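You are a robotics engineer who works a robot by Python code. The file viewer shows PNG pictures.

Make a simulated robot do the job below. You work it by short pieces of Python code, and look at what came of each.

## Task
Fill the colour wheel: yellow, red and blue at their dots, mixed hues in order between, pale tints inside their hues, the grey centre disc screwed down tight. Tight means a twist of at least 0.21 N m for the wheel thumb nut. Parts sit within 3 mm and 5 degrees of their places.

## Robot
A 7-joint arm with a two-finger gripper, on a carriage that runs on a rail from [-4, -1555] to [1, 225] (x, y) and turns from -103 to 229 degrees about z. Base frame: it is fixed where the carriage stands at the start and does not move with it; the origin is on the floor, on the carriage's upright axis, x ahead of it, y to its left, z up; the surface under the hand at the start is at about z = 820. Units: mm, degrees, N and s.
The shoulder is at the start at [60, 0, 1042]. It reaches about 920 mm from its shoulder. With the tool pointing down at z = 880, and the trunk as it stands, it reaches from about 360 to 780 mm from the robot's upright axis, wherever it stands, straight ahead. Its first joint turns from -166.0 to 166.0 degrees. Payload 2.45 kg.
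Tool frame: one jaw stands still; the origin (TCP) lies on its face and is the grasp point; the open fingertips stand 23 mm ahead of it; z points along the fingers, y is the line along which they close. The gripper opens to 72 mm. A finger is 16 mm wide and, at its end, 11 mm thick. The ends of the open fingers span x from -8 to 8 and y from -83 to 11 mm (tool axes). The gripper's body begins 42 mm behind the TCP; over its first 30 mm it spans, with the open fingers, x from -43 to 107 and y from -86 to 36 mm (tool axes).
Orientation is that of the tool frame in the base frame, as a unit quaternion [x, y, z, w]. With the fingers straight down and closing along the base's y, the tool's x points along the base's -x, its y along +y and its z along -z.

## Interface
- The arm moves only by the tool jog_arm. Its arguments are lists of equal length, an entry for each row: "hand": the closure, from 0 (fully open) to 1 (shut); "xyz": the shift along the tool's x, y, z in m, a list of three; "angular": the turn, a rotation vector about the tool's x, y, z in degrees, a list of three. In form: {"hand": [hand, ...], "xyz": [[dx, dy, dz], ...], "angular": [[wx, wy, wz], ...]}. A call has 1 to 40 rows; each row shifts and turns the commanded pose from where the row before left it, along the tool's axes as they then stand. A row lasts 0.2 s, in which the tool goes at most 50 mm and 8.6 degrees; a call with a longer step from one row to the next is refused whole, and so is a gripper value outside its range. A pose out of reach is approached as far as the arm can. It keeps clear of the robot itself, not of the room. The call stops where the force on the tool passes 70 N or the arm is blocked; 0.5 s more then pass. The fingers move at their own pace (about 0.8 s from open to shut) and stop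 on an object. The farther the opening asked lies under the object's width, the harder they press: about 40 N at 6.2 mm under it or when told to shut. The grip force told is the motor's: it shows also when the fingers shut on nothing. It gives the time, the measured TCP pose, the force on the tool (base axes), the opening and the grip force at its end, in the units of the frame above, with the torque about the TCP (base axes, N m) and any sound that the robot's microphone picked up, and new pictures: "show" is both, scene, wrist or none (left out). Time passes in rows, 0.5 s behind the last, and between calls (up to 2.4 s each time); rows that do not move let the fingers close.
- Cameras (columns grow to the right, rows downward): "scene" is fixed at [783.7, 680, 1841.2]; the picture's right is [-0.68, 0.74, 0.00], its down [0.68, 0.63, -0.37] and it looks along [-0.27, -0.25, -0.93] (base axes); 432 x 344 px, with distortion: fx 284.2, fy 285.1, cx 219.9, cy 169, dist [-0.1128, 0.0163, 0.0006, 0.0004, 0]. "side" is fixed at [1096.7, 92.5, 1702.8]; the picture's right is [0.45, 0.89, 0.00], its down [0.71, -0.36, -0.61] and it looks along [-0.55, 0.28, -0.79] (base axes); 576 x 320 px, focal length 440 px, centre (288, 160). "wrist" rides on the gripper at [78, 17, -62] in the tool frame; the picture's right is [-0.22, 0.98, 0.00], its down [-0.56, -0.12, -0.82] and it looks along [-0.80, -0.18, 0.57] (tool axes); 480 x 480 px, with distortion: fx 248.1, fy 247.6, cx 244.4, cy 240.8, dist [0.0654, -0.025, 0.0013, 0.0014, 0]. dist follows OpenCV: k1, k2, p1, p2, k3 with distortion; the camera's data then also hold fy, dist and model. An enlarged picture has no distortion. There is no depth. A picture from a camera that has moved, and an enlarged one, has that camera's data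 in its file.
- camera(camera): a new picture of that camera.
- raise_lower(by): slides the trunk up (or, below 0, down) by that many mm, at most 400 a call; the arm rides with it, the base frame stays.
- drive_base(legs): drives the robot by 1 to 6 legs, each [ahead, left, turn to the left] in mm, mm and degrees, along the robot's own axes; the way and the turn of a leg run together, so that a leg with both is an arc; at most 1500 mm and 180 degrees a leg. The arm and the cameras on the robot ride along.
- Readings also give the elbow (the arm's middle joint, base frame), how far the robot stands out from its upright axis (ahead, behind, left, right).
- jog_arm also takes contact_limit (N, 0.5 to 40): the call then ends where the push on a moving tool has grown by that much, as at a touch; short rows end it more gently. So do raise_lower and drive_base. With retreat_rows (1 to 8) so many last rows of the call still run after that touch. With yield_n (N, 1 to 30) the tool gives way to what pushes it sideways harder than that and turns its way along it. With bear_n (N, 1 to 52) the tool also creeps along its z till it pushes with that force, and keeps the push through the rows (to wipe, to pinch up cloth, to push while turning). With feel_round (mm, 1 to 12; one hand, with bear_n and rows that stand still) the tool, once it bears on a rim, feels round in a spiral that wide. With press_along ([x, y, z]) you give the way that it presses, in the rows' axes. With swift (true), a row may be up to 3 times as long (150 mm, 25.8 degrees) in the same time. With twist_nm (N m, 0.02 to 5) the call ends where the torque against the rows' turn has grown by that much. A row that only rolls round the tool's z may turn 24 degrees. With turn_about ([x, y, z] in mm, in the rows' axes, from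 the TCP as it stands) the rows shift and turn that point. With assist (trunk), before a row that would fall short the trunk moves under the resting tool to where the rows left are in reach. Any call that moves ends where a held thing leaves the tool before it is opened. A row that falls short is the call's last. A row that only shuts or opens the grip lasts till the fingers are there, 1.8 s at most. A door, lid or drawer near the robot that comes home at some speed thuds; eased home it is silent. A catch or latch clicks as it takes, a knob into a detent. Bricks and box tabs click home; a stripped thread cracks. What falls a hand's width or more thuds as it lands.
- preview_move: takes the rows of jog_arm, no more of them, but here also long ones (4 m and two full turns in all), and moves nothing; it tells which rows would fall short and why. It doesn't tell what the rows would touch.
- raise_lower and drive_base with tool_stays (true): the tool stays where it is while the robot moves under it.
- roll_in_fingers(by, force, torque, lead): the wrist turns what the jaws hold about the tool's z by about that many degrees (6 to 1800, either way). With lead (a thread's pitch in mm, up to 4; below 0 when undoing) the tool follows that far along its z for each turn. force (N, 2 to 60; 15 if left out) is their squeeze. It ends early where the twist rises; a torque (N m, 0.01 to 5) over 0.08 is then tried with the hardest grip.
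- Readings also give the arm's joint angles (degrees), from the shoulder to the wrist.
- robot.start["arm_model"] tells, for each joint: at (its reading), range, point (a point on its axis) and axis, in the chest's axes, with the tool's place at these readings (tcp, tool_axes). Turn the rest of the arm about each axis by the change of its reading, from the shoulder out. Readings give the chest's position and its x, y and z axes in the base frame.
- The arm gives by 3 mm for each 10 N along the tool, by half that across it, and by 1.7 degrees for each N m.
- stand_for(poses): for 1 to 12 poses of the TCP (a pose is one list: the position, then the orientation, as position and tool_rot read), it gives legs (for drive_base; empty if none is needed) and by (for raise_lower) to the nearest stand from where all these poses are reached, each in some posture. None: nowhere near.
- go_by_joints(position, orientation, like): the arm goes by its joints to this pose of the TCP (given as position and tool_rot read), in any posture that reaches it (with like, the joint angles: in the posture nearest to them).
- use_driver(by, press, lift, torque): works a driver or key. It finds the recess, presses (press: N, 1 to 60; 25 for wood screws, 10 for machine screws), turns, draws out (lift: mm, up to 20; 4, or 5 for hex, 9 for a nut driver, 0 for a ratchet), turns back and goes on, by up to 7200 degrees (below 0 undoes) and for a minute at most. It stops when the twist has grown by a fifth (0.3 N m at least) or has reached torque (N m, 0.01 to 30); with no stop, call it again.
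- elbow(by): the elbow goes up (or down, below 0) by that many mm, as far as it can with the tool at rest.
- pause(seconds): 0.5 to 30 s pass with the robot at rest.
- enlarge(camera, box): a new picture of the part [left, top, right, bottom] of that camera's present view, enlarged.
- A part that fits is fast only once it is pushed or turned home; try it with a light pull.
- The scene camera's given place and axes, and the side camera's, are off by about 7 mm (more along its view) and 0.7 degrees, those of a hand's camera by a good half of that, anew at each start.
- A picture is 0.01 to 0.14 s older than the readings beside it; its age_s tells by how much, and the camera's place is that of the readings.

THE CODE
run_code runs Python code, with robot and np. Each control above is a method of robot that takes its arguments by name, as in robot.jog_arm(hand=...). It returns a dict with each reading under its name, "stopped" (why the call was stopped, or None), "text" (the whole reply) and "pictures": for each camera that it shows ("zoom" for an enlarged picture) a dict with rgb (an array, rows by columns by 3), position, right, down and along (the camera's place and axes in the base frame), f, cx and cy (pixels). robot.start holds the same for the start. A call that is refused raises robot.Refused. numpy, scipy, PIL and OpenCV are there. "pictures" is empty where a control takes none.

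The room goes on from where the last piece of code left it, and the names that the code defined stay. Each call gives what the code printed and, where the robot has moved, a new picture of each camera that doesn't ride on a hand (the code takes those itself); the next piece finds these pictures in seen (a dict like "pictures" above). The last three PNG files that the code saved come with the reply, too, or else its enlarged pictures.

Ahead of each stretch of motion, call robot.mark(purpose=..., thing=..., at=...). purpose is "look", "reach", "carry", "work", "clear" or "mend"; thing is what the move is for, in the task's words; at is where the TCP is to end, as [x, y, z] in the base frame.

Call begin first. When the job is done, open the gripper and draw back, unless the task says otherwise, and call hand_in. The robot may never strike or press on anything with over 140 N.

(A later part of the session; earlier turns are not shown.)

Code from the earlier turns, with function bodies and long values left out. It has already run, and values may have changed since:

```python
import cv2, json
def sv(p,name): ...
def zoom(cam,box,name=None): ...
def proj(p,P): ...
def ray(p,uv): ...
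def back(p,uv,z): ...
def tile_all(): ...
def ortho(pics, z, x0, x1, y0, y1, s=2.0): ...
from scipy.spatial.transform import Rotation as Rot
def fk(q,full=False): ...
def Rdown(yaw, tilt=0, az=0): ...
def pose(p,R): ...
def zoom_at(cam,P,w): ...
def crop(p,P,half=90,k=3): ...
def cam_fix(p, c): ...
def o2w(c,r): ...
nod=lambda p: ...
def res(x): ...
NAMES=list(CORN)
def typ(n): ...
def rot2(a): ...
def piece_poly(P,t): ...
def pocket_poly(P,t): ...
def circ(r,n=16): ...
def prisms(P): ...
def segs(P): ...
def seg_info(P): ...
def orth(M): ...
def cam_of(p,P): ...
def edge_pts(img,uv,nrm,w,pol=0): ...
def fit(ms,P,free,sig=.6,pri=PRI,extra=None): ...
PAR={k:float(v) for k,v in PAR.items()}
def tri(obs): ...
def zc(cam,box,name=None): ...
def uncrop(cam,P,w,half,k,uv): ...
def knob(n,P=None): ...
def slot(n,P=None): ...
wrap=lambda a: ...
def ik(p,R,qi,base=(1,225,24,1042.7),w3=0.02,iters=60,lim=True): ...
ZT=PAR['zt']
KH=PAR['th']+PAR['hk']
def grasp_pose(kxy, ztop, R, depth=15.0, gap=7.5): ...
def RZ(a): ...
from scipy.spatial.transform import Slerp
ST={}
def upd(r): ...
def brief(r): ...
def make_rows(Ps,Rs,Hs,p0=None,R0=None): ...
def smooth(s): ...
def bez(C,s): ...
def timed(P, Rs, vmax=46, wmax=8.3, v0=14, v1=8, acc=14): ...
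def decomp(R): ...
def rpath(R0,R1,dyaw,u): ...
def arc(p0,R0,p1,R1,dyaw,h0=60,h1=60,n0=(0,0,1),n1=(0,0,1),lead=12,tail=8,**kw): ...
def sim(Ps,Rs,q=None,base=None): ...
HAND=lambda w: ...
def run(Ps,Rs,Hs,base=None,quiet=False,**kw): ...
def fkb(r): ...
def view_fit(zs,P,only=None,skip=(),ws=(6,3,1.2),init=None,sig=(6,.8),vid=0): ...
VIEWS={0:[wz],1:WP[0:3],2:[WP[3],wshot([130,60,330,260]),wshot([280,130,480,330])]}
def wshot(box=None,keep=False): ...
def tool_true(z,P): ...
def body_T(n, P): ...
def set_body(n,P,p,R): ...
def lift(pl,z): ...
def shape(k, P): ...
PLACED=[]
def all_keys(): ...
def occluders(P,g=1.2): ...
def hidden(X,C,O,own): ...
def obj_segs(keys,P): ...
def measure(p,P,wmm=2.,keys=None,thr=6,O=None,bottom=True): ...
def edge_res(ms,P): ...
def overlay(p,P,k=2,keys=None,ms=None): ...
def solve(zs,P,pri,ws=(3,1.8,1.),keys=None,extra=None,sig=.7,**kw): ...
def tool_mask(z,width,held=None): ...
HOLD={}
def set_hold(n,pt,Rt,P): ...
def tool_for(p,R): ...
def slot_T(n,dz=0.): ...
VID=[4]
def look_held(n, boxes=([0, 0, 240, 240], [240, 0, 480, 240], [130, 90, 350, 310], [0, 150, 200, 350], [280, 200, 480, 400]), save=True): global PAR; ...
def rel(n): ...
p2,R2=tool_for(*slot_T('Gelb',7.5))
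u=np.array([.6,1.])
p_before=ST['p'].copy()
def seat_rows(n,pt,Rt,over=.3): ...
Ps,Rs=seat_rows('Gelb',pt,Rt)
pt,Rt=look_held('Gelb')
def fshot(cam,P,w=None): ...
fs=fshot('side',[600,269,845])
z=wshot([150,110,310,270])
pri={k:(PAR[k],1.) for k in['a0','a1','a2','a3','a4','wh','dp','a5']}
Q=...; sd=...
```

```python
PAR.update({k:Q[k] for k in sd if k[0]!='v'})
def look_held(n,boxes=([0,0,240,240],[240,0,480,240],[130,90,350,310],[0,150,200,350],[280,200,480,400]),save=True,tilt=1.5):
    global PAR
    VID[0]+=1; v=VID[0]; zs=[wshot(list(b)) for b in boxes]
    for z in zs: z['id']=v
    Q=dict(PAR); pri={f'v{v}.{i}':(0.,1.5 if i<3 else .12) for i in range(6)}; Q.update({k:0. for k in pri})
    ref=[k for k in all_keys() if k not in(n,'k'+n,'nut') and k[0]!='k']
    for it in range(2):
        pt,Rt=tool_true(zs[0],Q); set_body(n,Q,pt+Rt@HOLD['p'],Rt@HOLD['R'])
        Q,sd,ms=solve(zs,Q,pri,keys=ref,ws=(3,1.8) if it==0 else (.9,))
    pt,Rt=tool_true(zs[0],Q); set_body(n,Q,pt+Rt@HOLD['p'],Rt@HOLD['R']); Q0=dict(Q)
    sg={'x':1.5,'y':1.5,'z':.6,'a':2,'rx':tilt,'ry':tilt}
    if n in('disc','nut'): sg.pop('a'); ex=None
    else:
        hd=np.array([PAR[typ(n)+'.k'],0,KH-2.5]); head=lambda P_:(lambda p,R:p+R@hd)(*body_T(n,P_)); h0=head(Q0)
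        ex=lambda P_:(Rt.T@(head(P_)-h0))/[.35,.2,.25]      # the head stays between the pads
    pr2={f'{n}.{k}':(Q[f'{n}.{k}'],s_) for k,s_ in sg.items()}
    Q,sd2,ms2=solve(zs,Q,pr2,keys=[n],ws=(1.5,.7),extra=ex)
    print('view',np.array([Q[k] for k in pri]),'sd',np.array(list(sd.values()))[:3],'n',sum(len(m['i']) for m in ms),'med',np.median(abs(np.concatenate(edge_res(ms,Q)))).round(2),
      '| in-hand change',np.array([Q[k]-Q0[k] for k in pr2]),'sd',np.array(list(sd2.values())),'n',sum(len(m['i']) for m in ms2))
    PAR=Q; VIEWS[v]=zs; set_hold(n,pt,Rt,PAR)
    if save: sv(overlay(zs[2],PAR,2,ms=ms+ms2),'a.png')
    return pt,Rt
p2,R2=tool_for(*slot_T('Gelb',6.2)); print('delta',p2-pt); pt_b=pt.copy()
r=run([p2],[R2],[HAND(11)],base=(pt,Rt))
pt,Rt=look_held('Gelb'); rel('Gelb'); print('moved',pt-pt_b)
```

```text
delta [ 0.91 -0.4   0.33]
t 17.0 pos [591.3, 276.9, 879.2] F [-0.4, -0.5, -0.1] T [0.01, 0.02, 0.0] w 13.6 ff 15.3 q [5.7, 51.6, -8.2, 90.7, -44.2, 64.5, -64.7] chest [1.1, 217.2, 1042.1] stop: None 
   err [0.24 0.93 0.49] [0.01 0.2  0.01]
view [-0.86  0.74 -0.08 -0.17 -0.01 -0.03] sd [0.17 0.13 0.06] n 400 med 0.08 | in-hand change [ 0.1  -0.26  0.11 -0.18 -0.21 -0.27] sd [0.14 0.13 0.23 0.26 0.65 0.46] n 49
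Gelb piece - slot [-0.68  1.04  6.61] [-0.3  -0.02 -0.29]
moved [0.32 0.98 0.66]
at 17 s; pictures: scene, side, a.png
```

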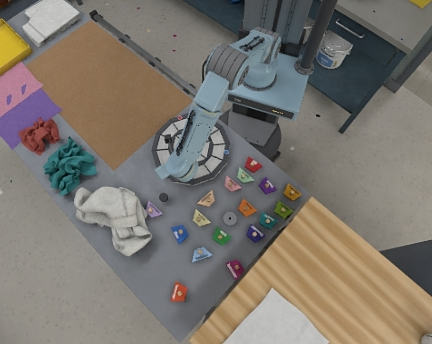

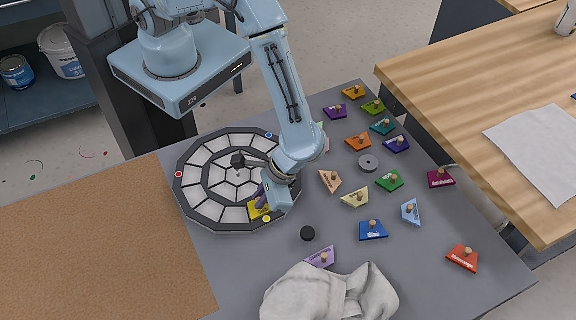

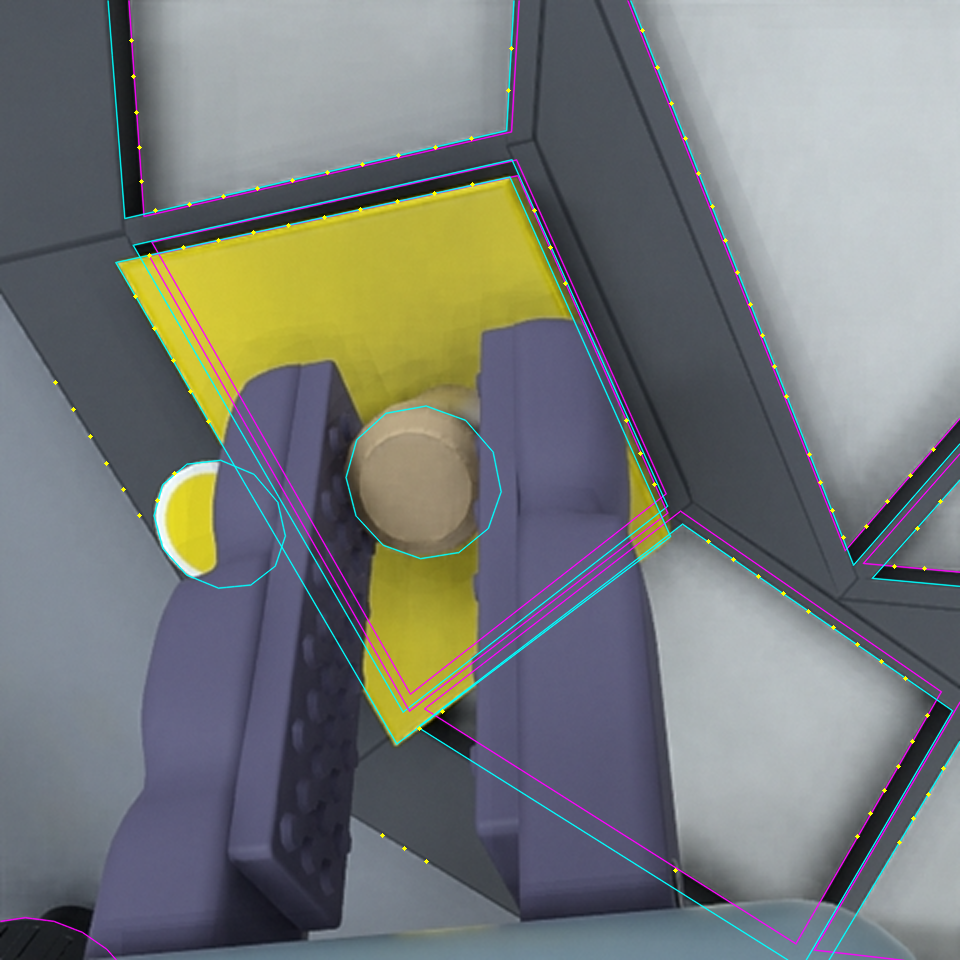

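```python
def entry_T(n,u,z,th):
    # piece pose with its inner bottom edge u outward of its place, z over the floor, outer edge raised by th
    ps,Rs_=slot_T(n); d=PAR[typ(n)+'.d']; E=ps+Rs_@[-d+u,0,z]; R=Rs_@Rot.from_euler('y',-th,degrees=True).as_matrix()
    return E+R@[d,0,0],R
def entry(n,first=None,TH=7.):
    S=4.5 if typ(n)=='H' else 3.5; k=TH/7*(1 if typ(n)=='H' else 1.12)
    L=[(S,7.,7),(S,4.3,7),(S*.8,2.7,7),(S*.35,2.2,7),(-.3,1.8,6.3),(-.6,1.2,4),(-.6,.5,1.5),(-.4,-.4,0)]
    T=[tool_for(*entry_T(n,u,z,th*k)) for u,z,th in L]
    return [t[0] for t in T],[t[1] for t in T]
Ps,Rs=entry('Gelb'); print(np.array(Ps)-pt)
robot.mark(purpose='carry',thing='yellow piece',at=Ps[-1].tolist())
r=run(Ps,Rs,[HAND(11)]*len(Ps),base=(pt,Rt),contact_limit=12)
pt,Rt=look_held('Gelb'); rel('Gelb')
fs=fshot('side',[600,269,845]); sv(cv2.resize(fs['rgb'],None,fx=2,fy=2,interpolation=cv2.INTER_CUBIC),'b.png')
```

```text
[[ 0.31 -1.31  1.74]
 [ 0.31 -1.31 -0.96]
 [-0.59 -1.37 -2.56]
 [-2.61 -1.49 -3.06]
 [-3.99 -1.58 -3.57]
 [-2.69 -1.5  -4.55]
 [-0.97 -1.39 -5.74]
 [ 0.25 -1.31 -6.98]]
t 18.9 pos [591.1, 273.0, 873.9] F [-1.6, 1.1, 6.4] T [-0.03, -0.06, 0.02] w 13.6 ff 15.4 q [6.0, 52.0, -8.0, 90.9, -44.2, 63.4, -64.5] chest [0.7, 217.3, 1042.2] stop: None 
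   err [ 0.38 -3.04  1.83] [0.07 0.05 0.04]
view [-0.84  2.86 -0.2  -0.13 -0.07 -0.04] sd [0.17 0.12 0.06] n 379 med 0.09 | in-hand change [ 0.37 -0.28  0.1  -0.19 -0.31 -0.72] sd [0.18 0.14 0.23 0.3  0.69 0.5 ] n 40
Gelb piece - slot [-0.32 -0.74  1.32] [-0.37 -0.76 -0.08]
at 19 s; pictures: scene, side, a.png, b.png
```

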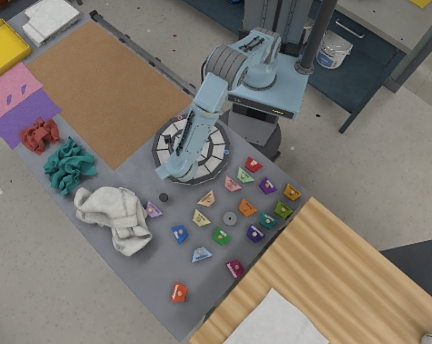

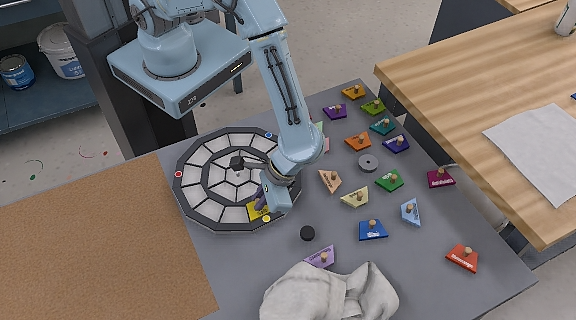

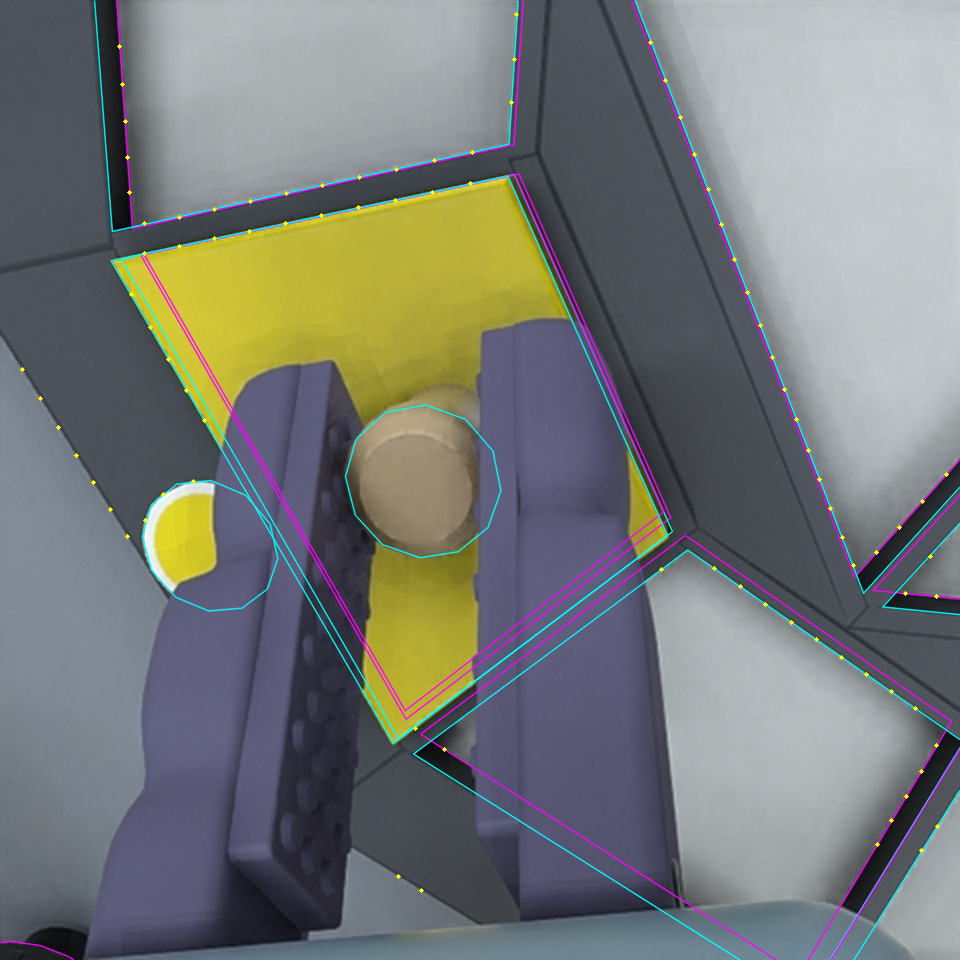

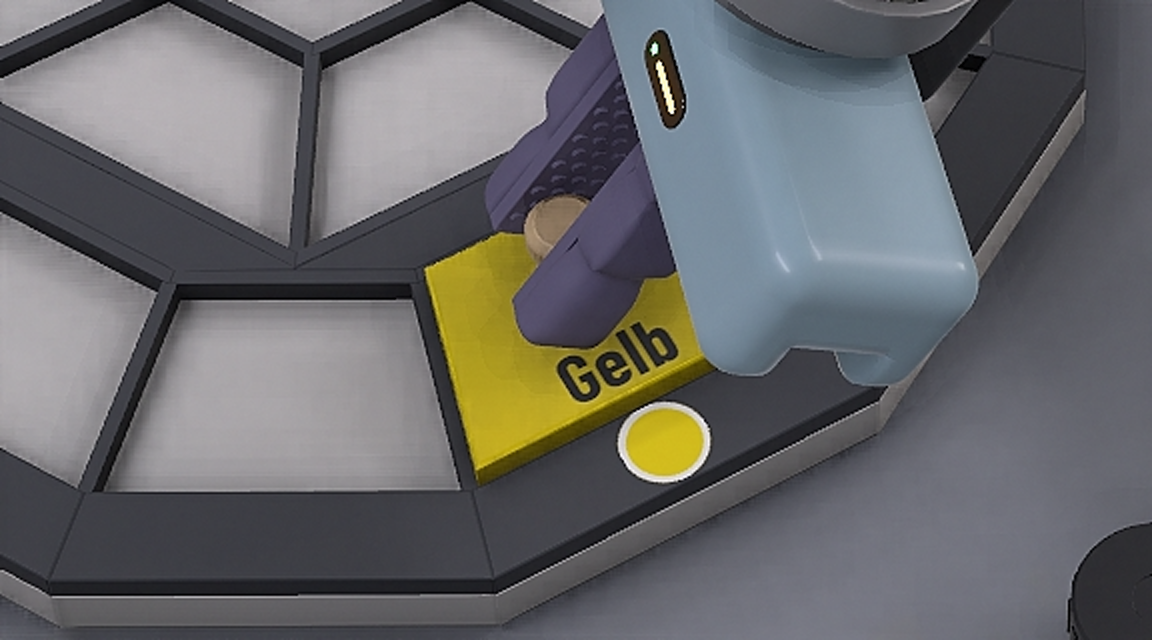

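```python
def draw_box(z,pt,Rt,b,k=2,im=None,col=(255,255,0)):
    q=cam_of(z,PAR); im=cv2.resize(z['rgb'],None,fx=k,fy=k,interpolation=cv2.INTER_CUBIC) if im is None else im
    C=np.array([[x,y,zz] for x in b[0:2] for y in b[2:4] for zz in b[4:6]]); uv=proj(q,pt+C@Rt.T)*k
    for i in range(8):
        for j in range(i):
            if bin(i^j).count('1')==1: cv2.line(im,tuple(uv[i].astype(int)),tuple(uv[j].astype(int)),col,1,cv2.LINE_AA)
    return im
ZS={}
for cam,wd,nm in(('side',170,'a.png'),('scene',100,'b.png')):
    z=fshot(cam,pt+Rt@[30,0,-70],wd); ZS[cam]=z; im=draw_box(z,pt,Rt,(-43,107,-86,36,-72,-42)); sv(im,nm)
```

```text
at 19 s; pictures: a.png, b.png
```

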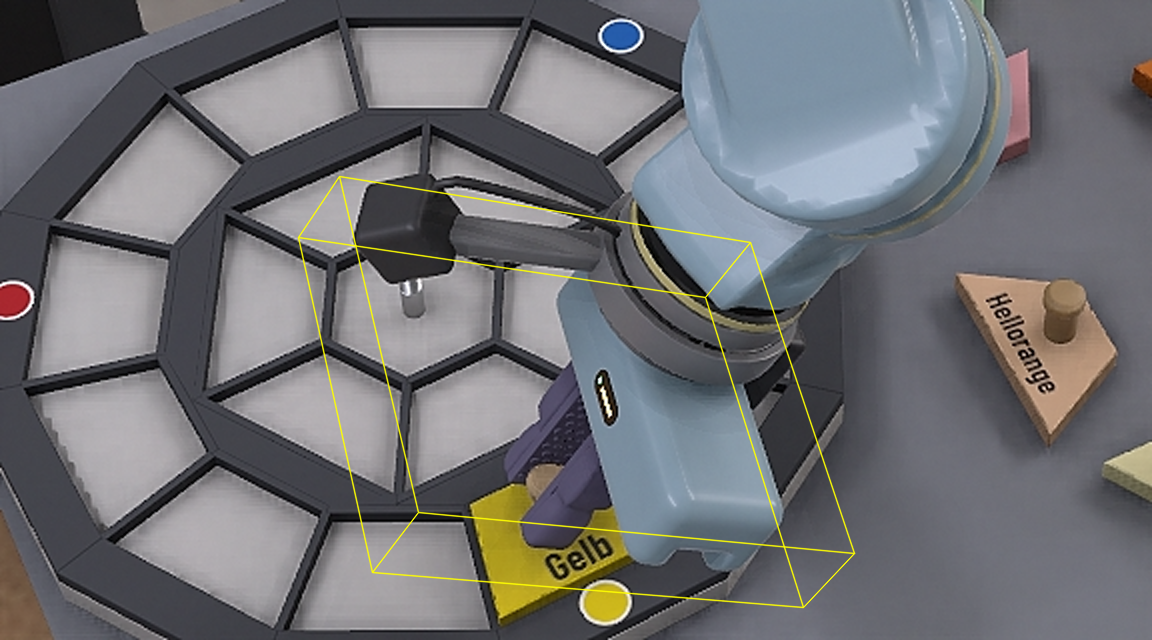

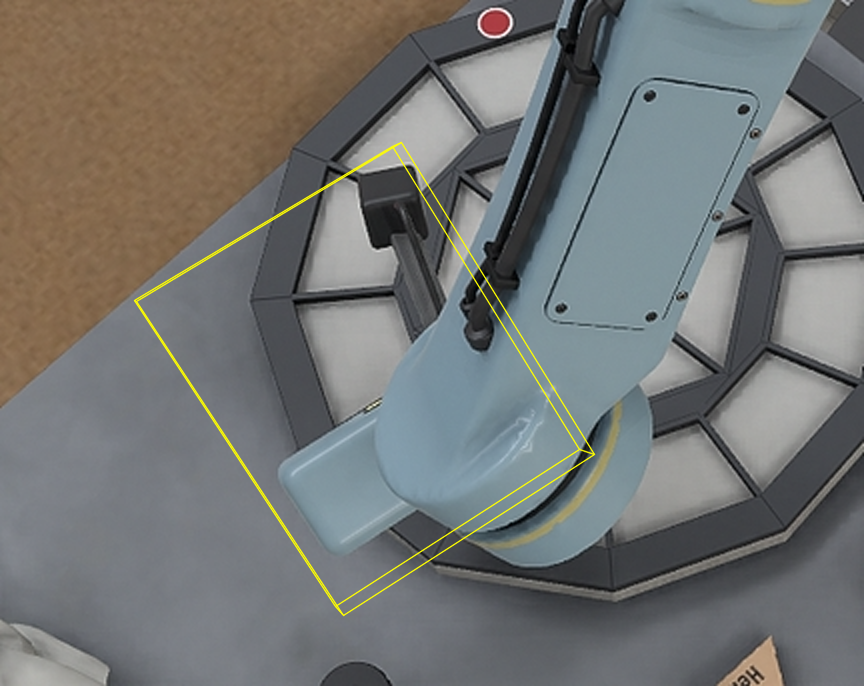

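```python
TRUE={}; GR=HAND(11); OPEN=HAND(28); REL=HAND(25); GAP=10.3; DEPTH=15.
def settrue(pt,Rt): TRUE.update(p=pt.copy(),R=Rt.copy(),t=ST['r']['time_s'])
def cur():
    if TRUE.get('t')==ST['r']['time_s']: return TRUE['p'],TRUE['R']
    return ST['p']+[-.5,1.3,0],ST['R']
def label(n):
    return dict(Gelb='yellow',Rot='red',Blau='blue',Gruen='green',Violett='violet',Orange='orange',Gelbgruen='yellow-green',Blaugruen='blue-green',Blauviolett='blue-violet',Rotviolett='red-violet',Rotorange='red-orange',Gelborange='yellow-orange',
      Hellgelb='pale yellow',Hellgruen='pale green',Hellblau='pale blue',Hellviolett='pale violet',Hellrot='pale red',Hellorange='pale orange')[n]+' piece'
def release(n,placed=True):
    pt,Rt=cur(); robot.mark(purpose='clear',thing=label(n),at=(pt+Rt[:,1]*2).tolist())
    r=run([pt,pt+Rt[:,1]*2+[0,0,1.5]],[Rt,Rt],[REL,REL],base=(pt,Rt)); settrue(pt+Rt[:,1]*2+[0,0,.5],Rt)
    if placed:
        PLACED.append(n); PAR[n+'.z']=PAR['hf']-PAR['dp']; PAR[n+'.rx']=PAR[n+'.ry']=0.
    HOLD.clear()
def reach(n,yaw,tilt=0,go=True,h0=55,h1=55,depth=DEPTH,dyaw=None,n0=None):
    pt,Rt=cur(); Rg=Rdown(yaw,tilt,yaw); pg=grasp_pose(knob(n),ZT+KH,Rg,depth,GAP)
    dy=wrap(yaw-decomp(Rt)[0]) if dyaw is None else dyaw
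    Ps,Rs=arc(pt,Rt,pg,Rg,dy,h0=h0,h1=h1,n0=(0,0,1) if n0 is None else n0,lead=18,tail=22,v0=12,v1=6); Qs,E=sim(Ps,Rs)
    Hs=np.r_[REL,REL,np.linspace(REL,OPEN,len(Ps)-2)]
    pv=robot.preview_move(**make_rows(Ps,Rs,Hs,pt,Rt))['text']
    print('reach',n,len(Ps),'rows; turn',round(dy),'q end',Qs[-1].round(0),'J7 range',Qs[:,6].min().round(0),Qs[:,6].max().round(0),pv)
    if not go: print(np.c_[Ps,Qs].round(0)); return
    assert pv.startswith('every row is in reach')
    robot.mark(purpose='reach',thing=label(n),at=pg.tolist()); r=run(Ps,Rs,Hs,base=(pt,Rt)); assert r['stopped'] is None
BOX=([0,0,240,240],[240,0,480,240],[130,90,350,310],[0,150,200,350],[280,200,480,400])
def look_free(n,save='b.png'):
    global PAR
    VID[0]+=1; v=VID[0]; zs=[wshot(list(b)) for b in BOX]
    for z in zs: z['id']=v
    pri={f'v{v}.{i}':(0.,1.5 if i<3 else .12) for i in range(6)}; Q=dict(PAR); Q.update({k:0. for k in pri}); Q[f'v{v}.0'],Q[f'v{v}.1']=-.5,1.3
    Q,sd,ms=solve(zs,Q,pri,keys=[k for k in all_keys() if k[0]!='k' and k!='nut'],ws=(3,1.8,.9))
    pr2={f'{n}.{k}':(Q[f'{n}.{k}'],s_) for k,s_ in dict(x=1,y=1,a=1.5).items()}; Q0=dict(Q)
    Q,sd2,ms2=solve(zs,Q,pr2,keys=[n],ws=(1.5,.8))
    PAR=Q; VIEWS[v]=zs; pt,Rt=tool_true(zs[0],Q); settrue(pt,Rt); kt=Rt.T@(np.r_[knob(n),ZT+KH-2.5]-pt) if n in NAMES else None
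    print('view',np.array([Q[k] for k in pri]),'n',sum(len(m['i']) for m in ms),'med',np.median(abs(np.concatenate(edge_res(ms,Q)))).round(2),'piece moved',np.array([Q[k]-Q0[k] for k in pr2]),'head in tool',kt)
    if save: sv(overlay(zs[2],PAR,2,ms=ms2),save)
    return kt
settrue(pt,Rt); release('Gelb'); reach('Rot',10,go=False,n0=-Rt[:,2]*.5+[0,0,.55])
```

```text
t 20.2 pos [590.4, 273.9, 874.3] F [-0.8, 0.5, -0.1] T [0.0, -0.02, -0.02] w 25.2 ff 0.1 q [6.0, 51.8, -8.1, 91.3, -44.2, 63.1, -64.4] chest [1.0, 217.2, 1042.1] stop: None 
   err [ 1.97 -2.14 -0.88] [0.22 0.2  0.06]
reach Rot 13 rows; turn -68 q end [-18.  38.  -4. 125.   2.  21.  16.] J7 range -65.0 16.0 every row is in reach
[[588. 282. 891.   6.  50.  -7.  92. -45.  65. -65.]
 [574. 301. 908.   5.  47.  -6.  93. -42.  68. -62.]
 [552. 326. 916.   5.  45.  -4.  96. -38.  69. -56.]
 [531. 349. 920.   4.  42.  -2.  99. -33.  67. -49.]
 [510. 371. 921.   3.  40.  -1. 102. -28.  63. -42.]
 [490. 392. 920.   2.  38.  -1. 106. -23.  59. -34.]
 [469. 412. 919.   0.  37.  -0. 110. -18.  53. -25.]
 [449. 434. 915.  -3.  35.  -0. 114. -13.  47. -16.]
 [427. 455. 910.  -7.  34.  -1. 118.  -8.  40.  -6.]
 [404. 478. 901. -12.  33.  -3. 122.  -3.  32.   5.]
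 [388. 495. 887. -17.  34.  -4. 124.   0.  26.  13.]
 [382. 500. 871. -18.  36.  -4. 125.   2.  22.  16.]
 [382. 501. 861. -18.  38.  -4. 125.   2.  21.  16.]]
at 20 s; pictures: scene, side
```

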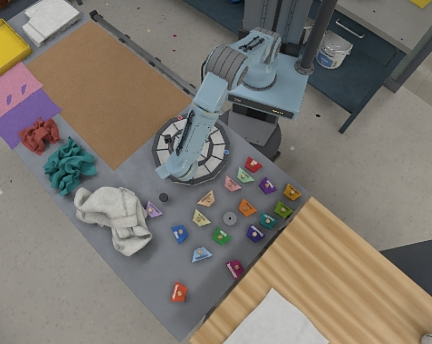

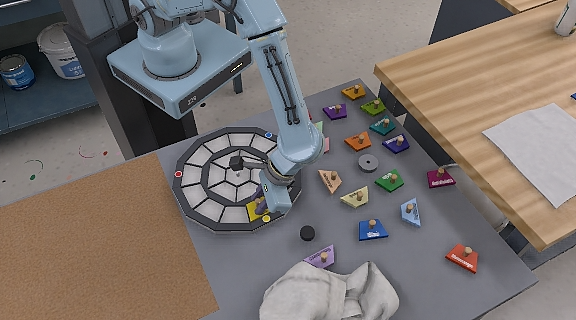

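```python
def arc(p0,R0,p1,R1,dyaw,h0=40,h1=40,n0=(0,0,1),n1=(0,0,1),lead=12,tail=8,l0=10,l1=22,via=None,**kw):
    s=np.linspace(0,1,400); n0=np.array(n0,float); n1=np.array(n1,float); n0/=np.linalg.norm(n0); a=p0+n0*l0; b=p1+n1*l1
    P=bez([a,a+n0*h0*.7,a+n0*h0*1.2]+([] if via is None else list(via))+[b+n1*h1*1.2,b+n1*h1*.7,b],s)
    P=np.vstack([np.linspace(p0,a,20)[:-1],P,np.linspace(b,p1,20)[1:]])
    L=np.r_[0,np.cumsum(np.linalg.norm(np.diff(P,axis=0),axis=1))]
    x=np.clip((L-lead)/(L[-1]-lead-tail),0,1); u=.75*x+.25*smooth(x)
    return timed(P,rpath(R0,R1,dyaw,u),**kw)
def reach(n,yaw,tilt=0,go=True,h0=40,h1=35,depth=DEPTH,dyaw=None,n0=None,via=None):
    pt,Rt=cur(); Rg=Rdown(yaw,tilt,yaw); pg=grasp_pose(knob(n),ZT+KH,Rg,depth,GAP)
    dy=wrap(yaw-decomp(Rt)[0]) if dyaw is None else dyaw
    Ps,Rs=arc(pt,Rt,pg,Rg,dy,h0=h0,h1=h1,n0=(0,0,1) if n0 is None else n0,lead=18,tail=24,l0=14,l1=22,v0=12,v1=5,acc=12,via=via); Qs,E=sim(Ps,Rs)
    Hs=np.r_[REL,REL,np.linspace(REL,OPEN,len(Ps)-2)]
    pv=robot.preview_move(**make_rows(Ps,Rs,Hs,pt,Rt))['text']
    print('reach',n,len(Ps),'rows; turn',round(dy),'q end',Qs[-1].round(0),'J7 range',Qs[:,6].min().round(0),Qs[:,6].max().round(0),pv)
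    if not go: print(np.c_[Ps,Qs].round(0)); return
    assert pv.startswith('every row is in reach')
    robot.mark(purpose='reach',thing=label(n),at=pg.tolist()); r=run(Ps,Rs,Hs,base=(pt,Rt)); assert r['stopped'] is None
    return Ps
Ps=reach('Rot',10,n0=-Rt[:,2]*.5+[0,0,.55]); print(Ps[-5:])
def check_placed(ns,save='c.png',cams=('side','scene')):
    global PAR
    zs=[fshot(c,np.r_[slot(n)[0],845]) for n in ns for c in cams]
    pri={}
    Q=dict(PAR)
    for n in ns:
        c,a,_=slot(n); a=Q[n+'.a']+wrap(a-Q[n+'.a']); pri.update({n+'.x':(c[0],1),n+'.y':(c[1],1),n+'.a':(a,2),n+'.z':(PAR['hf']-PAR['dp'],2),n+'.rx':(0,2),n+'.ry':(0,2)})
    Q,sd,ms=solve(zs,Q,pri,keys=ns+['k'+n for n in ns],ws=(2,.9))
    for n in ns: print(n,'x y a z rx ry off',np.array([Q[k]-pri[k][0] for k in pri if k.startswith(n+'.')]),'sd',np.array([sd[k] for k in pri if k.startswith(n+'.')]))
    if save: sv(overlay(zs[0],Q,2,keys=ns+['k'+n for n in ns]),save)
    return Q
Q=check_placed(['Gelb'])
kt=look_free('Rot')
```

```text
reach Rot 13 rows; turn -68 q end [-17.  38.  -3. 125.   2.  21.  17.] J7 range -65.0 17.0 every row is in reach
t 23.2 pos [381.9, 500.9, 858.5] F [0.7, -0.3, -0.3] T [-0.01, -0.01, -0.01] w 27.7 ff 0.2 q [-18.8, 38.4, -5.3, 124.3, 6.6, 20.4, 11.7] chest [1.1, 217.3, 1042.1] stop: None 
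   err [ 0.21  0.34 -2.03] [0.23 0.02 0.21]
[[416.71 465.51 912.27]
 [393.77 488.5  903.97]
 [381.79 500.47 886.9 ]
 [381.69 500.56 869.63]
 [381.69 500.56 860.53]]
Gelb x y a z rx ry off [-0.01 -0.44 -0.02  0.76  0.21 -0.13] sd [0.33 0.18 0.69 0.47 0.68 0.76]
view [-1.08 -1.14 -0.58  0.01  0.1  -0.01] n 346 med 0.21 piece moved [ 0.06  0.04 -0.03] head in tool [-1.14 -9.7   7.7 ]
at 23 s; pictures: scene, side, c.png, b.png
```

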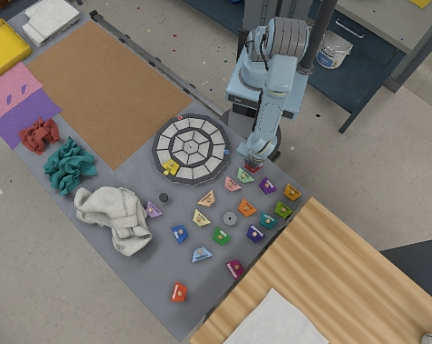

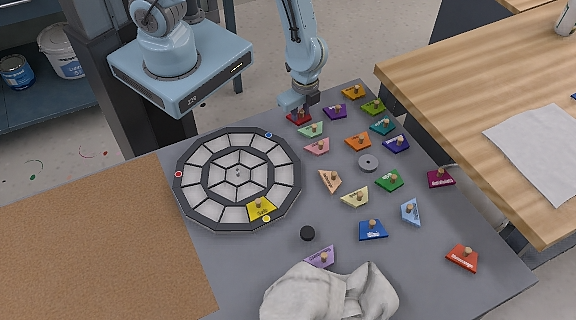

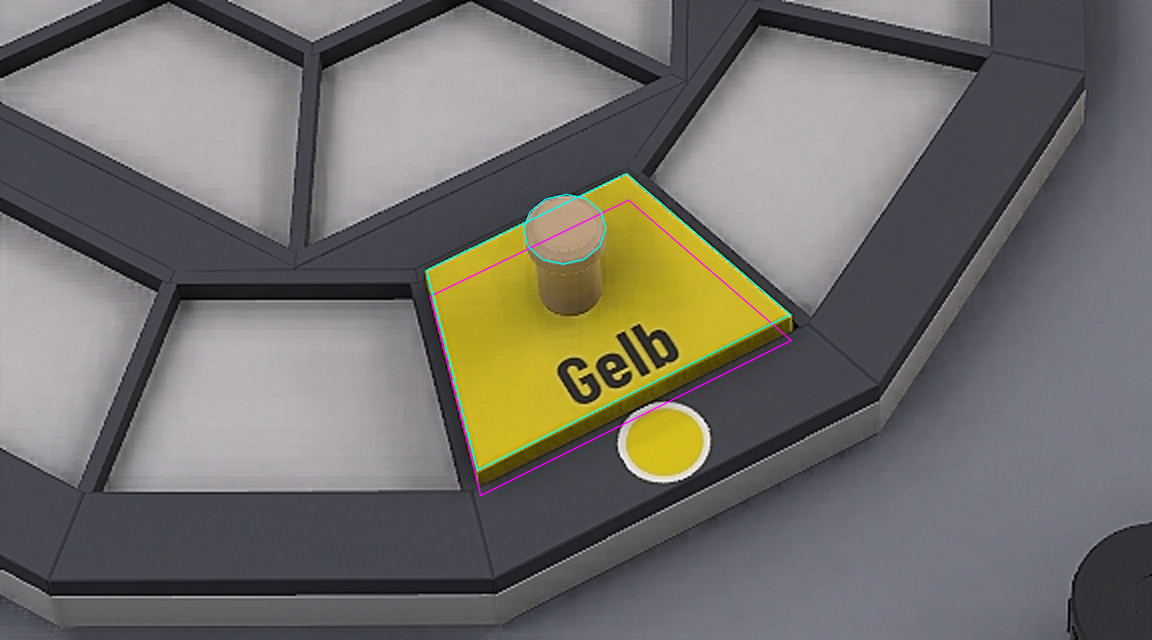

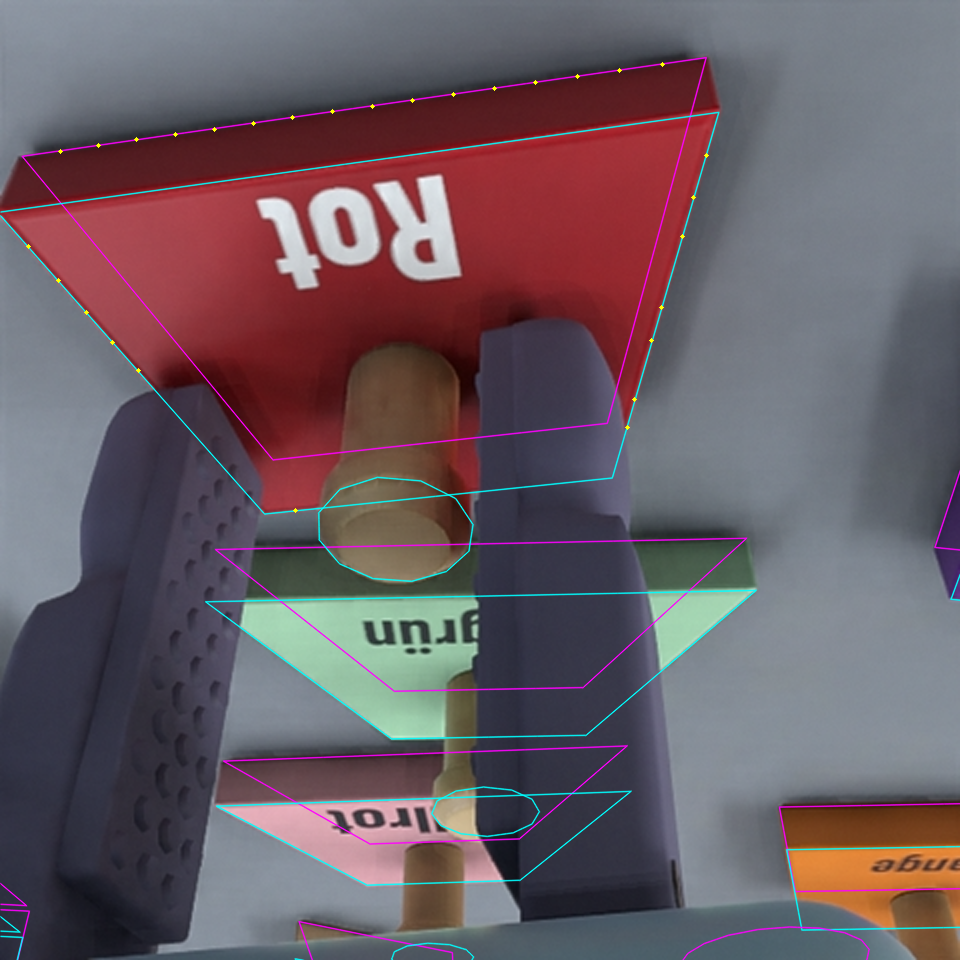

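```python
SEAT=.8
PAR['Gelb.x'],PAR['Gelb.y'],PAR['Gelb.a'],PAR['Gelb.z']=Q['Gelb.x'],Q['Gelb.y'],Q['Gelb.a'],Q['Gelb.z']
def grip(n,kt):
    pt,Rt=cur(); sh=Rt[:,1]*(kt[1]+7.7); robot.mark(purpose='reach',thing=label(n),at=(pt+sh).tolist())
    r=run([pt+sh,pt+sh],[Rt,Rt],[HAND(19),GR],base=(pt,Rt)); assert 11.5<r['width']<15.5
    return look_grip(n)
def look_grip(n,save='b.png'):
    global PAR
    VID[0]+=1; v=VID[0]; zs=[wshot(list(b)) for b in BOX]
    for z in zs: z['id']=v
    pri={f'v{v}.{i}':(PAR[f'v{v-1}.{i}']*.5,1.2 if i<3 else .12) for i in range(6)}; Q=dict(PAR); Q.update({k:pri[k][0] for k in pri})
    Q,sd,ms=solve(zs,Q,pri,keys=[k for k in all_keys() if k[0]!='k' and k not in('nut',n)],ws=(3,1.8,.9)); pt,Rt=tool_true(zs[0],Q)
    # piece still flat on the table, head against the fixed pad
    pr2={f'{n}.{k}':(Q[f'{n}.{k}'],s_) for k,s_ in dict(x=1.5,y=1.5,a=2,z=.4,rx=.7,ry=.7).items()}; Q0=dict(Q)
    Q,sd2,ms2=solve(zs,Q,pr2,keys=[n],ws=(2.5,1.5,.8)); PAR=Q; VIEWS[v]=zs; settrue(pt,Rt); set_hold(n,pt,Rt,PAR)
    kt=HOLD['p']+HOLD['R']@[PAR[typ(n)+'.k'],0,KH-2.5]
    print('view',np.array([Q[k] for k in pri]),'n',sum(len(m['i']) for m in ms),'piece moved',np.array([Q[k]-Q0[k] for k in pr2]),'n',sum(len(m['i']) for m in ms2),'head in tool',kt)
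    if save: sv(overlay(zs[2],PAR,2,ms=ms2),save)
    return kt
def entry_T(n,u,z,th):
    ps,Rs_=slot_T(n); d=PAR[typ(n)+'.d']; E=ps+Rs_@[-d+u,0,z]; R=Rs_@Rot.from_euler('y',-th,degrees=True).as_matrix()
    return E+R@[d,0,0],R
def entry(n,TH=7.):
    S=4.5 if typ(n)=='H' else 3.5; k=TH/7*(1 if typ(n)=='H' else 1.12)
    L=[(S,8.,7),(S,4.8,7),(S*.8,3.,7),(S*.35,2.5,7),(-.3,2.1,6.3),(-.6,1.6,4),(-.6,1.,1.5),(-.4,.3,0)]
    T=[tool_for(*entry_T(n,u,z,th*k)) for u,z,th in L]
    return [t[0] for t in T],[t[1] for t in T]
def carry(n,go=True,h0=45,h1=25,dyaw=None,via=None,n0=(0,0,1)):
    pt,Rt=cur(); S=4.5 if typ(n)=='H' else 3.5; p1,R1=tool_for(*entry_T(n,S,11.5,7 if typ(n)=='H' else 7.84))
    dy=wrap(slot(n)[1]-PAR[n+'.a']) if dyaw is None else dyaw
    Ps,Rs=arc(pt,Rt,p1,R1,dy,h0=h0,h1=h1,lead=36,tail=22,l0=36,l1=24,v0=12,v1=5,acc=12,via=via,n0=n0); Qs,E=sim(Ps,Rs)
    pv=robot.preview_move(**make_rows(Ps,Rs,[GR]*len(Ps),pt,Rt))['text']
    print('carry',n,len(Ps),'rows; turn',round(dy),'q end',Qs[-1].round(0),'J7 range',Qs[:,6].min().round(0),Qs[:,6].max().round(0),'clear',clearance(n,pt,Rt,Ps,Rs),pv)
    if not go: print(np.c_[Ps,np.array([p+R@HOLD['p'] for p,R in zip(Ps,Rs)]),Qs].round(0)); return
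    assert pv.startswith('every row is in reach')
    robot.mark(purpose='carry',thing=label(n),at=tool_for(*slot_T(n,SEAT))[0].tolist()); r=run(Ps,Rs,[GR]*len(Ps),base=(pt,Rt)); assert r['stopped'] is None
    pt,Rt=look_held(n); settrue(pt,Rt); d=pt+Rt@HOLD['p']-(p1+R1@HOLD['p']); print('hover error',d,Rot.from_matrix(Rt@R1.T).as_rotvec(degrees=True))
def clearance(n,pt,Rt,Ps,Rs):
    # least gap between the carried piece's underside outline and other knobs / the stud
    pl=piece_poly(PAR,typ(n)) if n in NAMES else circ(25,8); pts=np.vstack([np.linspace(pl[i],pl[(i+1)%len(pl)],9) for i in range(len(pl))]+[pl*.5,[[0,0]]]); pts=lift(pts,0)
    K=[np.r_[knob(m),PAR['zt']+PAR[m+'.z']+KH,7.5] for m in NAMES if m!=n]+[[PAR['wx'],PAR['wy'],858,4],[PAR['nut.x'],PAR['nut.y'],847,16]]; K=np.array(K)
    PP=np.vstack([pt,Ps]); SL=Slerp(np.arange(len(PP)),Rot.from_matrix(np.vstack([Rt[None],Rs]))); best=(99,0)
    for t in np.arange(0,len(PP)-1,.25):
        p=np.array([np.interp(t,np.arange(len(PP)),PP[:,i]) for i in range(3)]); R=SL(t).as_matrix(); X=(pts@HOLD['R'].T+HOLD['p'])@R.T+p
        dh=(np.linalg.norm(X[:,None,:2]-K[None,:,:2],axis=2)-K[:,3]).clip(0); dv=(X[:,None,2]-K[None,:,2]).clip(0); g=np.hypot(dh,dv).min()
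        if g<best[0]: best=(round(float(g),1),float(t))
    return best
grip('Rot',kt); carry('Rot',go=False)
```

```text
t 24.2 pos [382.6, 497.3, 858.4] F [-0.4, 0.5, -0.2] T [0.0, 0.02, 0.0] w 14.1 ff 19.2 q [-18.3, 38.3, -5.2, 124.4, 6.5, 20.2, 11.5] chest [1.1, 217.2, 1042.1] stop: None 
   err [ 1.53 -0.49  0.62] [-0.12 -0.06  0.04]
view [-0.81  0.42 -0.66 -0.06  0.02 -0.08] n 296 piece moved [ 0.12  0.4   0.01 -0.09 -0.04  0.15] n 67 head in tool [-0.77 -6.95  7.75]
carry Rot 13 rows; turn 58 q end [ 32.  33.  -0. 129. -24.  25. -66.] J7 range -69.0 12.0 clear (34.8, 1.25) every row is in reach
[[382. 498. 875. 380. 490. 837. -19.  36.  -6. 125.   5.  23.  12.]
 [382. 497. 902. 380. 490. 865. -19.  32.  -6. 125.   3.  27.  11.]
 [387. 468. 924. 385. 461. 887. -14.  28.  -5. 126.  -1.  30.   4.]
 [394. 425. 931. 392. 418. 894.  -6.  26.  -2. 129.  -4.  31.  -7.]
 [401. 382. 934. 400. 374. 897.   1.  25.  -1. 130.  -7.  32. -18.]
 [408. 339. 935. 407. 331. 898.   9.  25.   1. 131. -10.  32. -29.]
 [415. 296. 934. 415. 288. 897.  15.  25.   1. 131. -14.  33. -40.]
 [422. 253. 932. 423. 244. 895.  22.  25.   2. 131. -17.  33. -51.]
 [428. 215. 929. 430. 206. 892.  27.  26.   2. 130. -20.  33. -60.]
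 [433. 185. 923. 435. 175. 886.  31.  28.   2. 129. -22.  32. -66.]
 [436. 168. 909. 438. 159. 872.  33.  30.   1. 128. -24.  30. -69.]
 [436. 168. 893. 439. 159. 856.  32.  32.   0. 128. -24.  27. -67.]
 [436. 168. 884. 439. 159. 848.  32.  33.  -0. 129. -24.  25. -66.]]
at 24 s; pictures: scene, side, b.png
```

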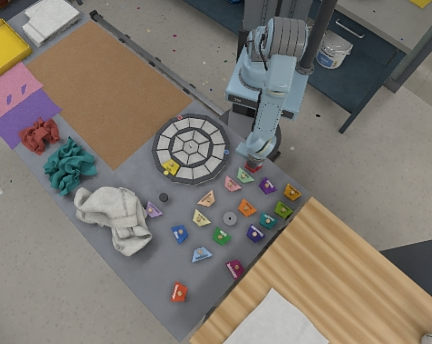

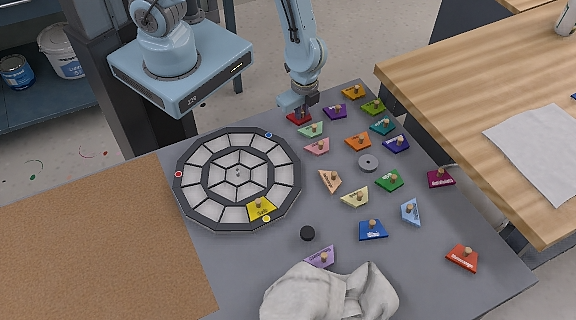

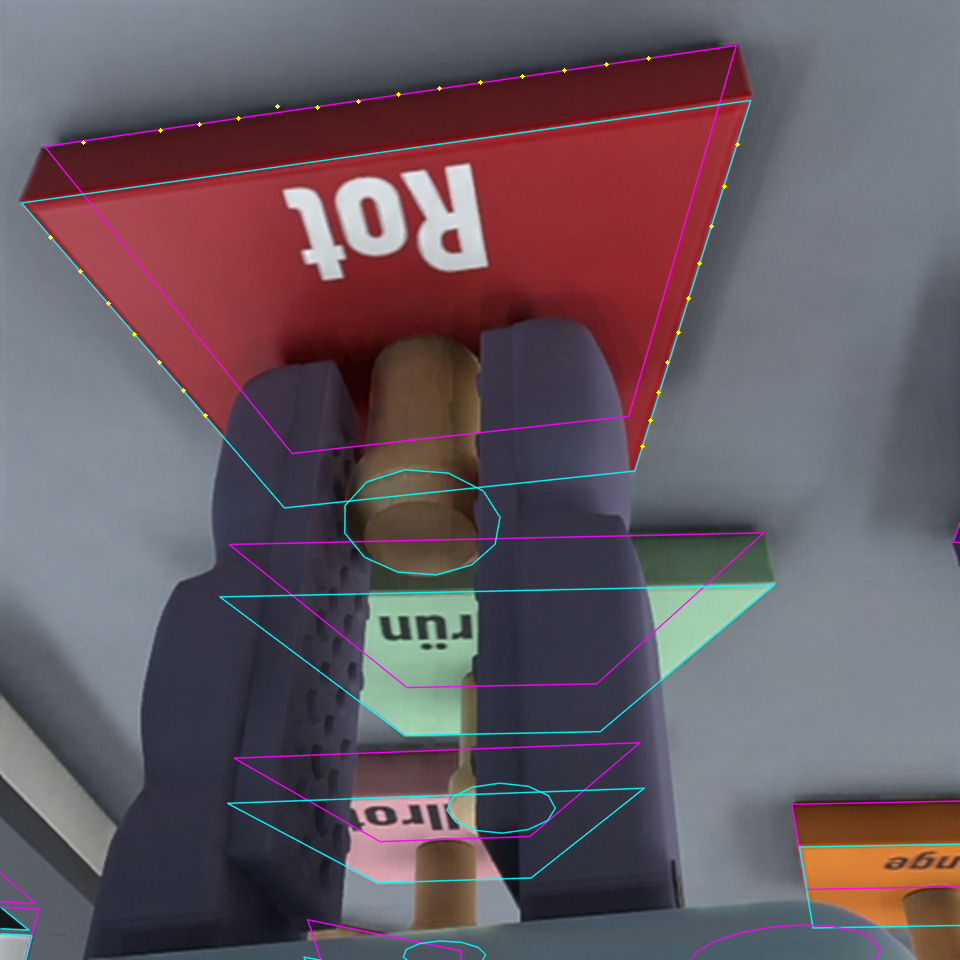

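```python
def measure(p,P,wmm=2.,keys=None,thr=6,O=None,bottom=True):
    keys=keys or all_keys(); q=cam_of(p,P); img=p['rgb'].astype(np.float32); H,W=img.shape[:2]; C=q['position']; O=O or occluders(P); S=[]
    zf=P['zt']+P['hf']
    for k in keys:
        T,Bo,h=shape(k,P); m=len(T); up=np.cross(T[1]-T[0],T[2]-T[1]); up/=np.linalg.norm(up)
        if (T.mean(0)-C)@q['along']<30: continue
        for top,pl in((1,T),(0,Bo)):
            for i in range(m):
                a,b=pl[i],pl[(i+1)%m]; e=b-a; L=np.linalg.norm(e); n3=np.cross(e/L,up); v=C-(a+b)/2; f=v@n3/np.linalg.norm(v); wt=1.
                if h==2 and (not top or f>.04): continue
                if h==1 and (f>0)!=bool(top): continue
                if h==0:
                    if not top and (f<=0 or not bottom or (a[2]<zf and k in PLACED)): continue
                    if top and f>0 and (f<.3 or p['cam']!='wrist' or np.linalg.norm(v)>220): continue
                    wt=1. if (top and f<=0) else .5
                if h==3 and (not top or f>0): continue
                if h==4 and not top: continue
                ts=np.array([.5]) if L<12 else np.linspace(4,L-4,max(2,int((L-8)/3.5)))/L
                for t in ts: S.append((k,i+(0 if top else m),h,wt,a+t*e,e/L,n3))
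    if not S: return None
    X=np.array([s[4] for s in S]); E=np.array([s[5] for s in S]); N3=np.array([s[6] for s in S]); hs=np.array([s[2] for s in S]); ks=np.array([s[0] for s in S])
    dep=(X-C)@q['along']; uv=proj(q,X); t2=proj(q,X+E*.5)-uv; t2/=np.linalg.norm(t2,axis=1)[:,None]; nr=np.c_[t2[:,1],-t2[:,0]]
    nr*=np.sign(((proj(q,X+N3*.5)-uv)*nr).sum(1))[:,None]
    ok=(dep>30)&(np.linalg.norm(X-C,axis=1)<1.65*dep)&(uv[:,0]>6)&(uv[:,0]<W-7)&(uv[:,1]>6)&(uv[:,1]<H-7)
    if 'mask' in p: ok&=p['mask'][np.nan_to_num(uv[:,1]).clip(0,H-1).astype(int),np.nan_to_num(uv[:,0]).clip(0,W-1).astype(int)]
    out=[]
    for k in dict.fromkeys(ks[ok]):
        I=np.where(ok&(ks==k))[0]; I=I[~hidden(X[I],C,O,(k,k[1:]) if k[0]=='k' else (k,))]
        if not len(I): continue
        w=float(np.clip(wmm*q['f']/np.linalg.norm(X[I[0]]-C),1.5,16)); h=hs[I[0]]
        m,st=edge_pts(img,uv[I],nr[I],w,{1:-1,3:1,4:-1}.get(h,0))
        for i,mm,s_ in zip(I,m,st):
            if s_>(thr*1.5 if h==1 else thr*.5 if h==3 else thr): out.append((str(k),S[i][1],mm[0],mm[1],S[i][3]))
    if not out: return None
    c={k:v for k,v in p.items() if k!='rgb'}; c.update(position=np.zeros(3),right=np.array([1.,0,0]),down=np.array([0,1.,0]),along=np.array([0,0,1.]))
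    A=np.array([o[1:] for o in out],float)
    return dict(k=np.array([o[0] for o in out]),i=A[:,0].astype(int),n=ray(c,A[:,1:3]),uv=A[:,1:3],w=A[:,3],p=p)
carry('Rot')
```

```text
carry Rot 13 rows; turn 58 q end [ 32.  33.  -0. 129. -24.  25. -66.] J7 range -69.0 12.0 clear (34.8, 1.25) every row is in reach
t 27.3 pos [435.8, 165.8, 890.8] F [0.5, 0.4, 0.3] T [-0.01, 0.0, 0.03] w 13.4 ff 20.1 q [31.3, 32.6, -0.5, 127.9, -23.2, 26.3, -67.5] chest [0.9, 217.2, 1042.1] stop: None 
   err [ 0.2  -2.52  6.56] [-0.18 -0.21  0.17]
view [ 0.71  2.02 -0.45 -0.07  0.1  -0.03] sd [0.1  0.07 0.08] n 841 med 0.13 | in-hand change [-0.05  0.11  0.    0.34  0.2   0.04] sd [0.12 0.15 0.16 0.24 0.44 0.43] n 96
hover error [ 0.84 -0.78  6.02] [-0.28 -0.02  0.09]
at 27 s; pictures: scene, side, a.png
```

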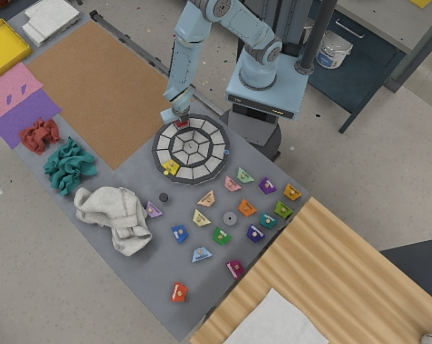

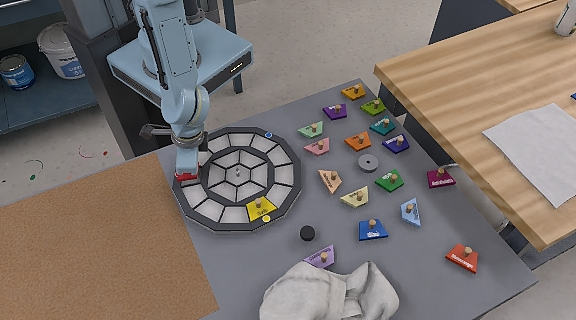

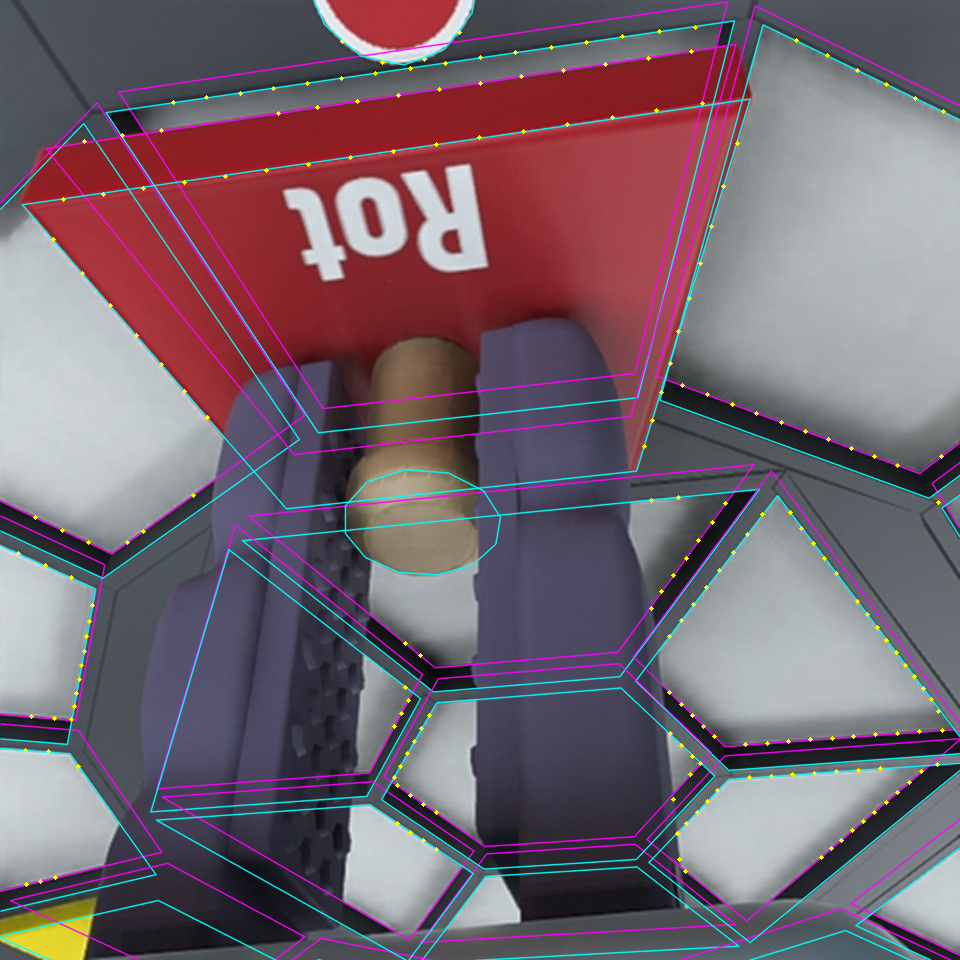

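```python
print(ST['r']['text'])
r=upd(robot.pause(seconds=.5)); brief(r)
p_old=TRUE['p'].copy(); pt,Rt=look_held('Rot',save=False); settrue(pt,Rt); print(pt-p_old)
```

```text
time_s: 27.3
position: [435.8, 165.8, 890.8]
tool_rot: [-0.56, 0.826, -0.029, -0.053]
contact_force: [0.5, 0.4, 0.3]
torque: [-0.01, 0.0, 0.03]
width: 13.4
finger_force: 20.1
joint angles: [31.3, 32.6, -0.5, 127.9, -23.2, 26.3, -67.5]
elbow: [307.3, 210.2, 1364.5]
joints allow a turn about the tool's z of: [360.0, -140.0]
trunk travel left (down, up): [-525.0, 65.0]
robot x, y, heading: [3.3, 218.7, 23.8]
stands out: [456.0, 912.0, 248.0, 1863.0]
chest position: [0.9, 217.2, 1042.1]
chest axes: [[0.9161, 0.4011, 0.0002], [-0.4011, 0.9161, -0.0001], [-0.0002, 0.0, 1.0]]
t 27.8 pos [437.0, 167.0, 889.0] F [-0.6, 0.6, -0.4] T [-0.01, 0.02, 0.02] w 13.4 ff 19.2 q [31.2, 32.7, -0.5, 127.9, -23.2, 26.2, -67.5] chest [1.1, 217.2, 1042.1] stop: None 
view [-0.24  0.84  0.59 -0.06  0.01  0.  ] sd [0.1  0.07 0.09] n 817 med 0.11 | in-hand change [-0.03  0.01  0.04  0.03  0.04 -0.03] sd [0.12 0.15 0.16 0.25 0.44 0.43] n 100
[ 0.33  0.05 -0.7 ]
at 28 s; pictures: scene, side, 217_zoom.png, 218_zoom.png, 219_zoom.png
```

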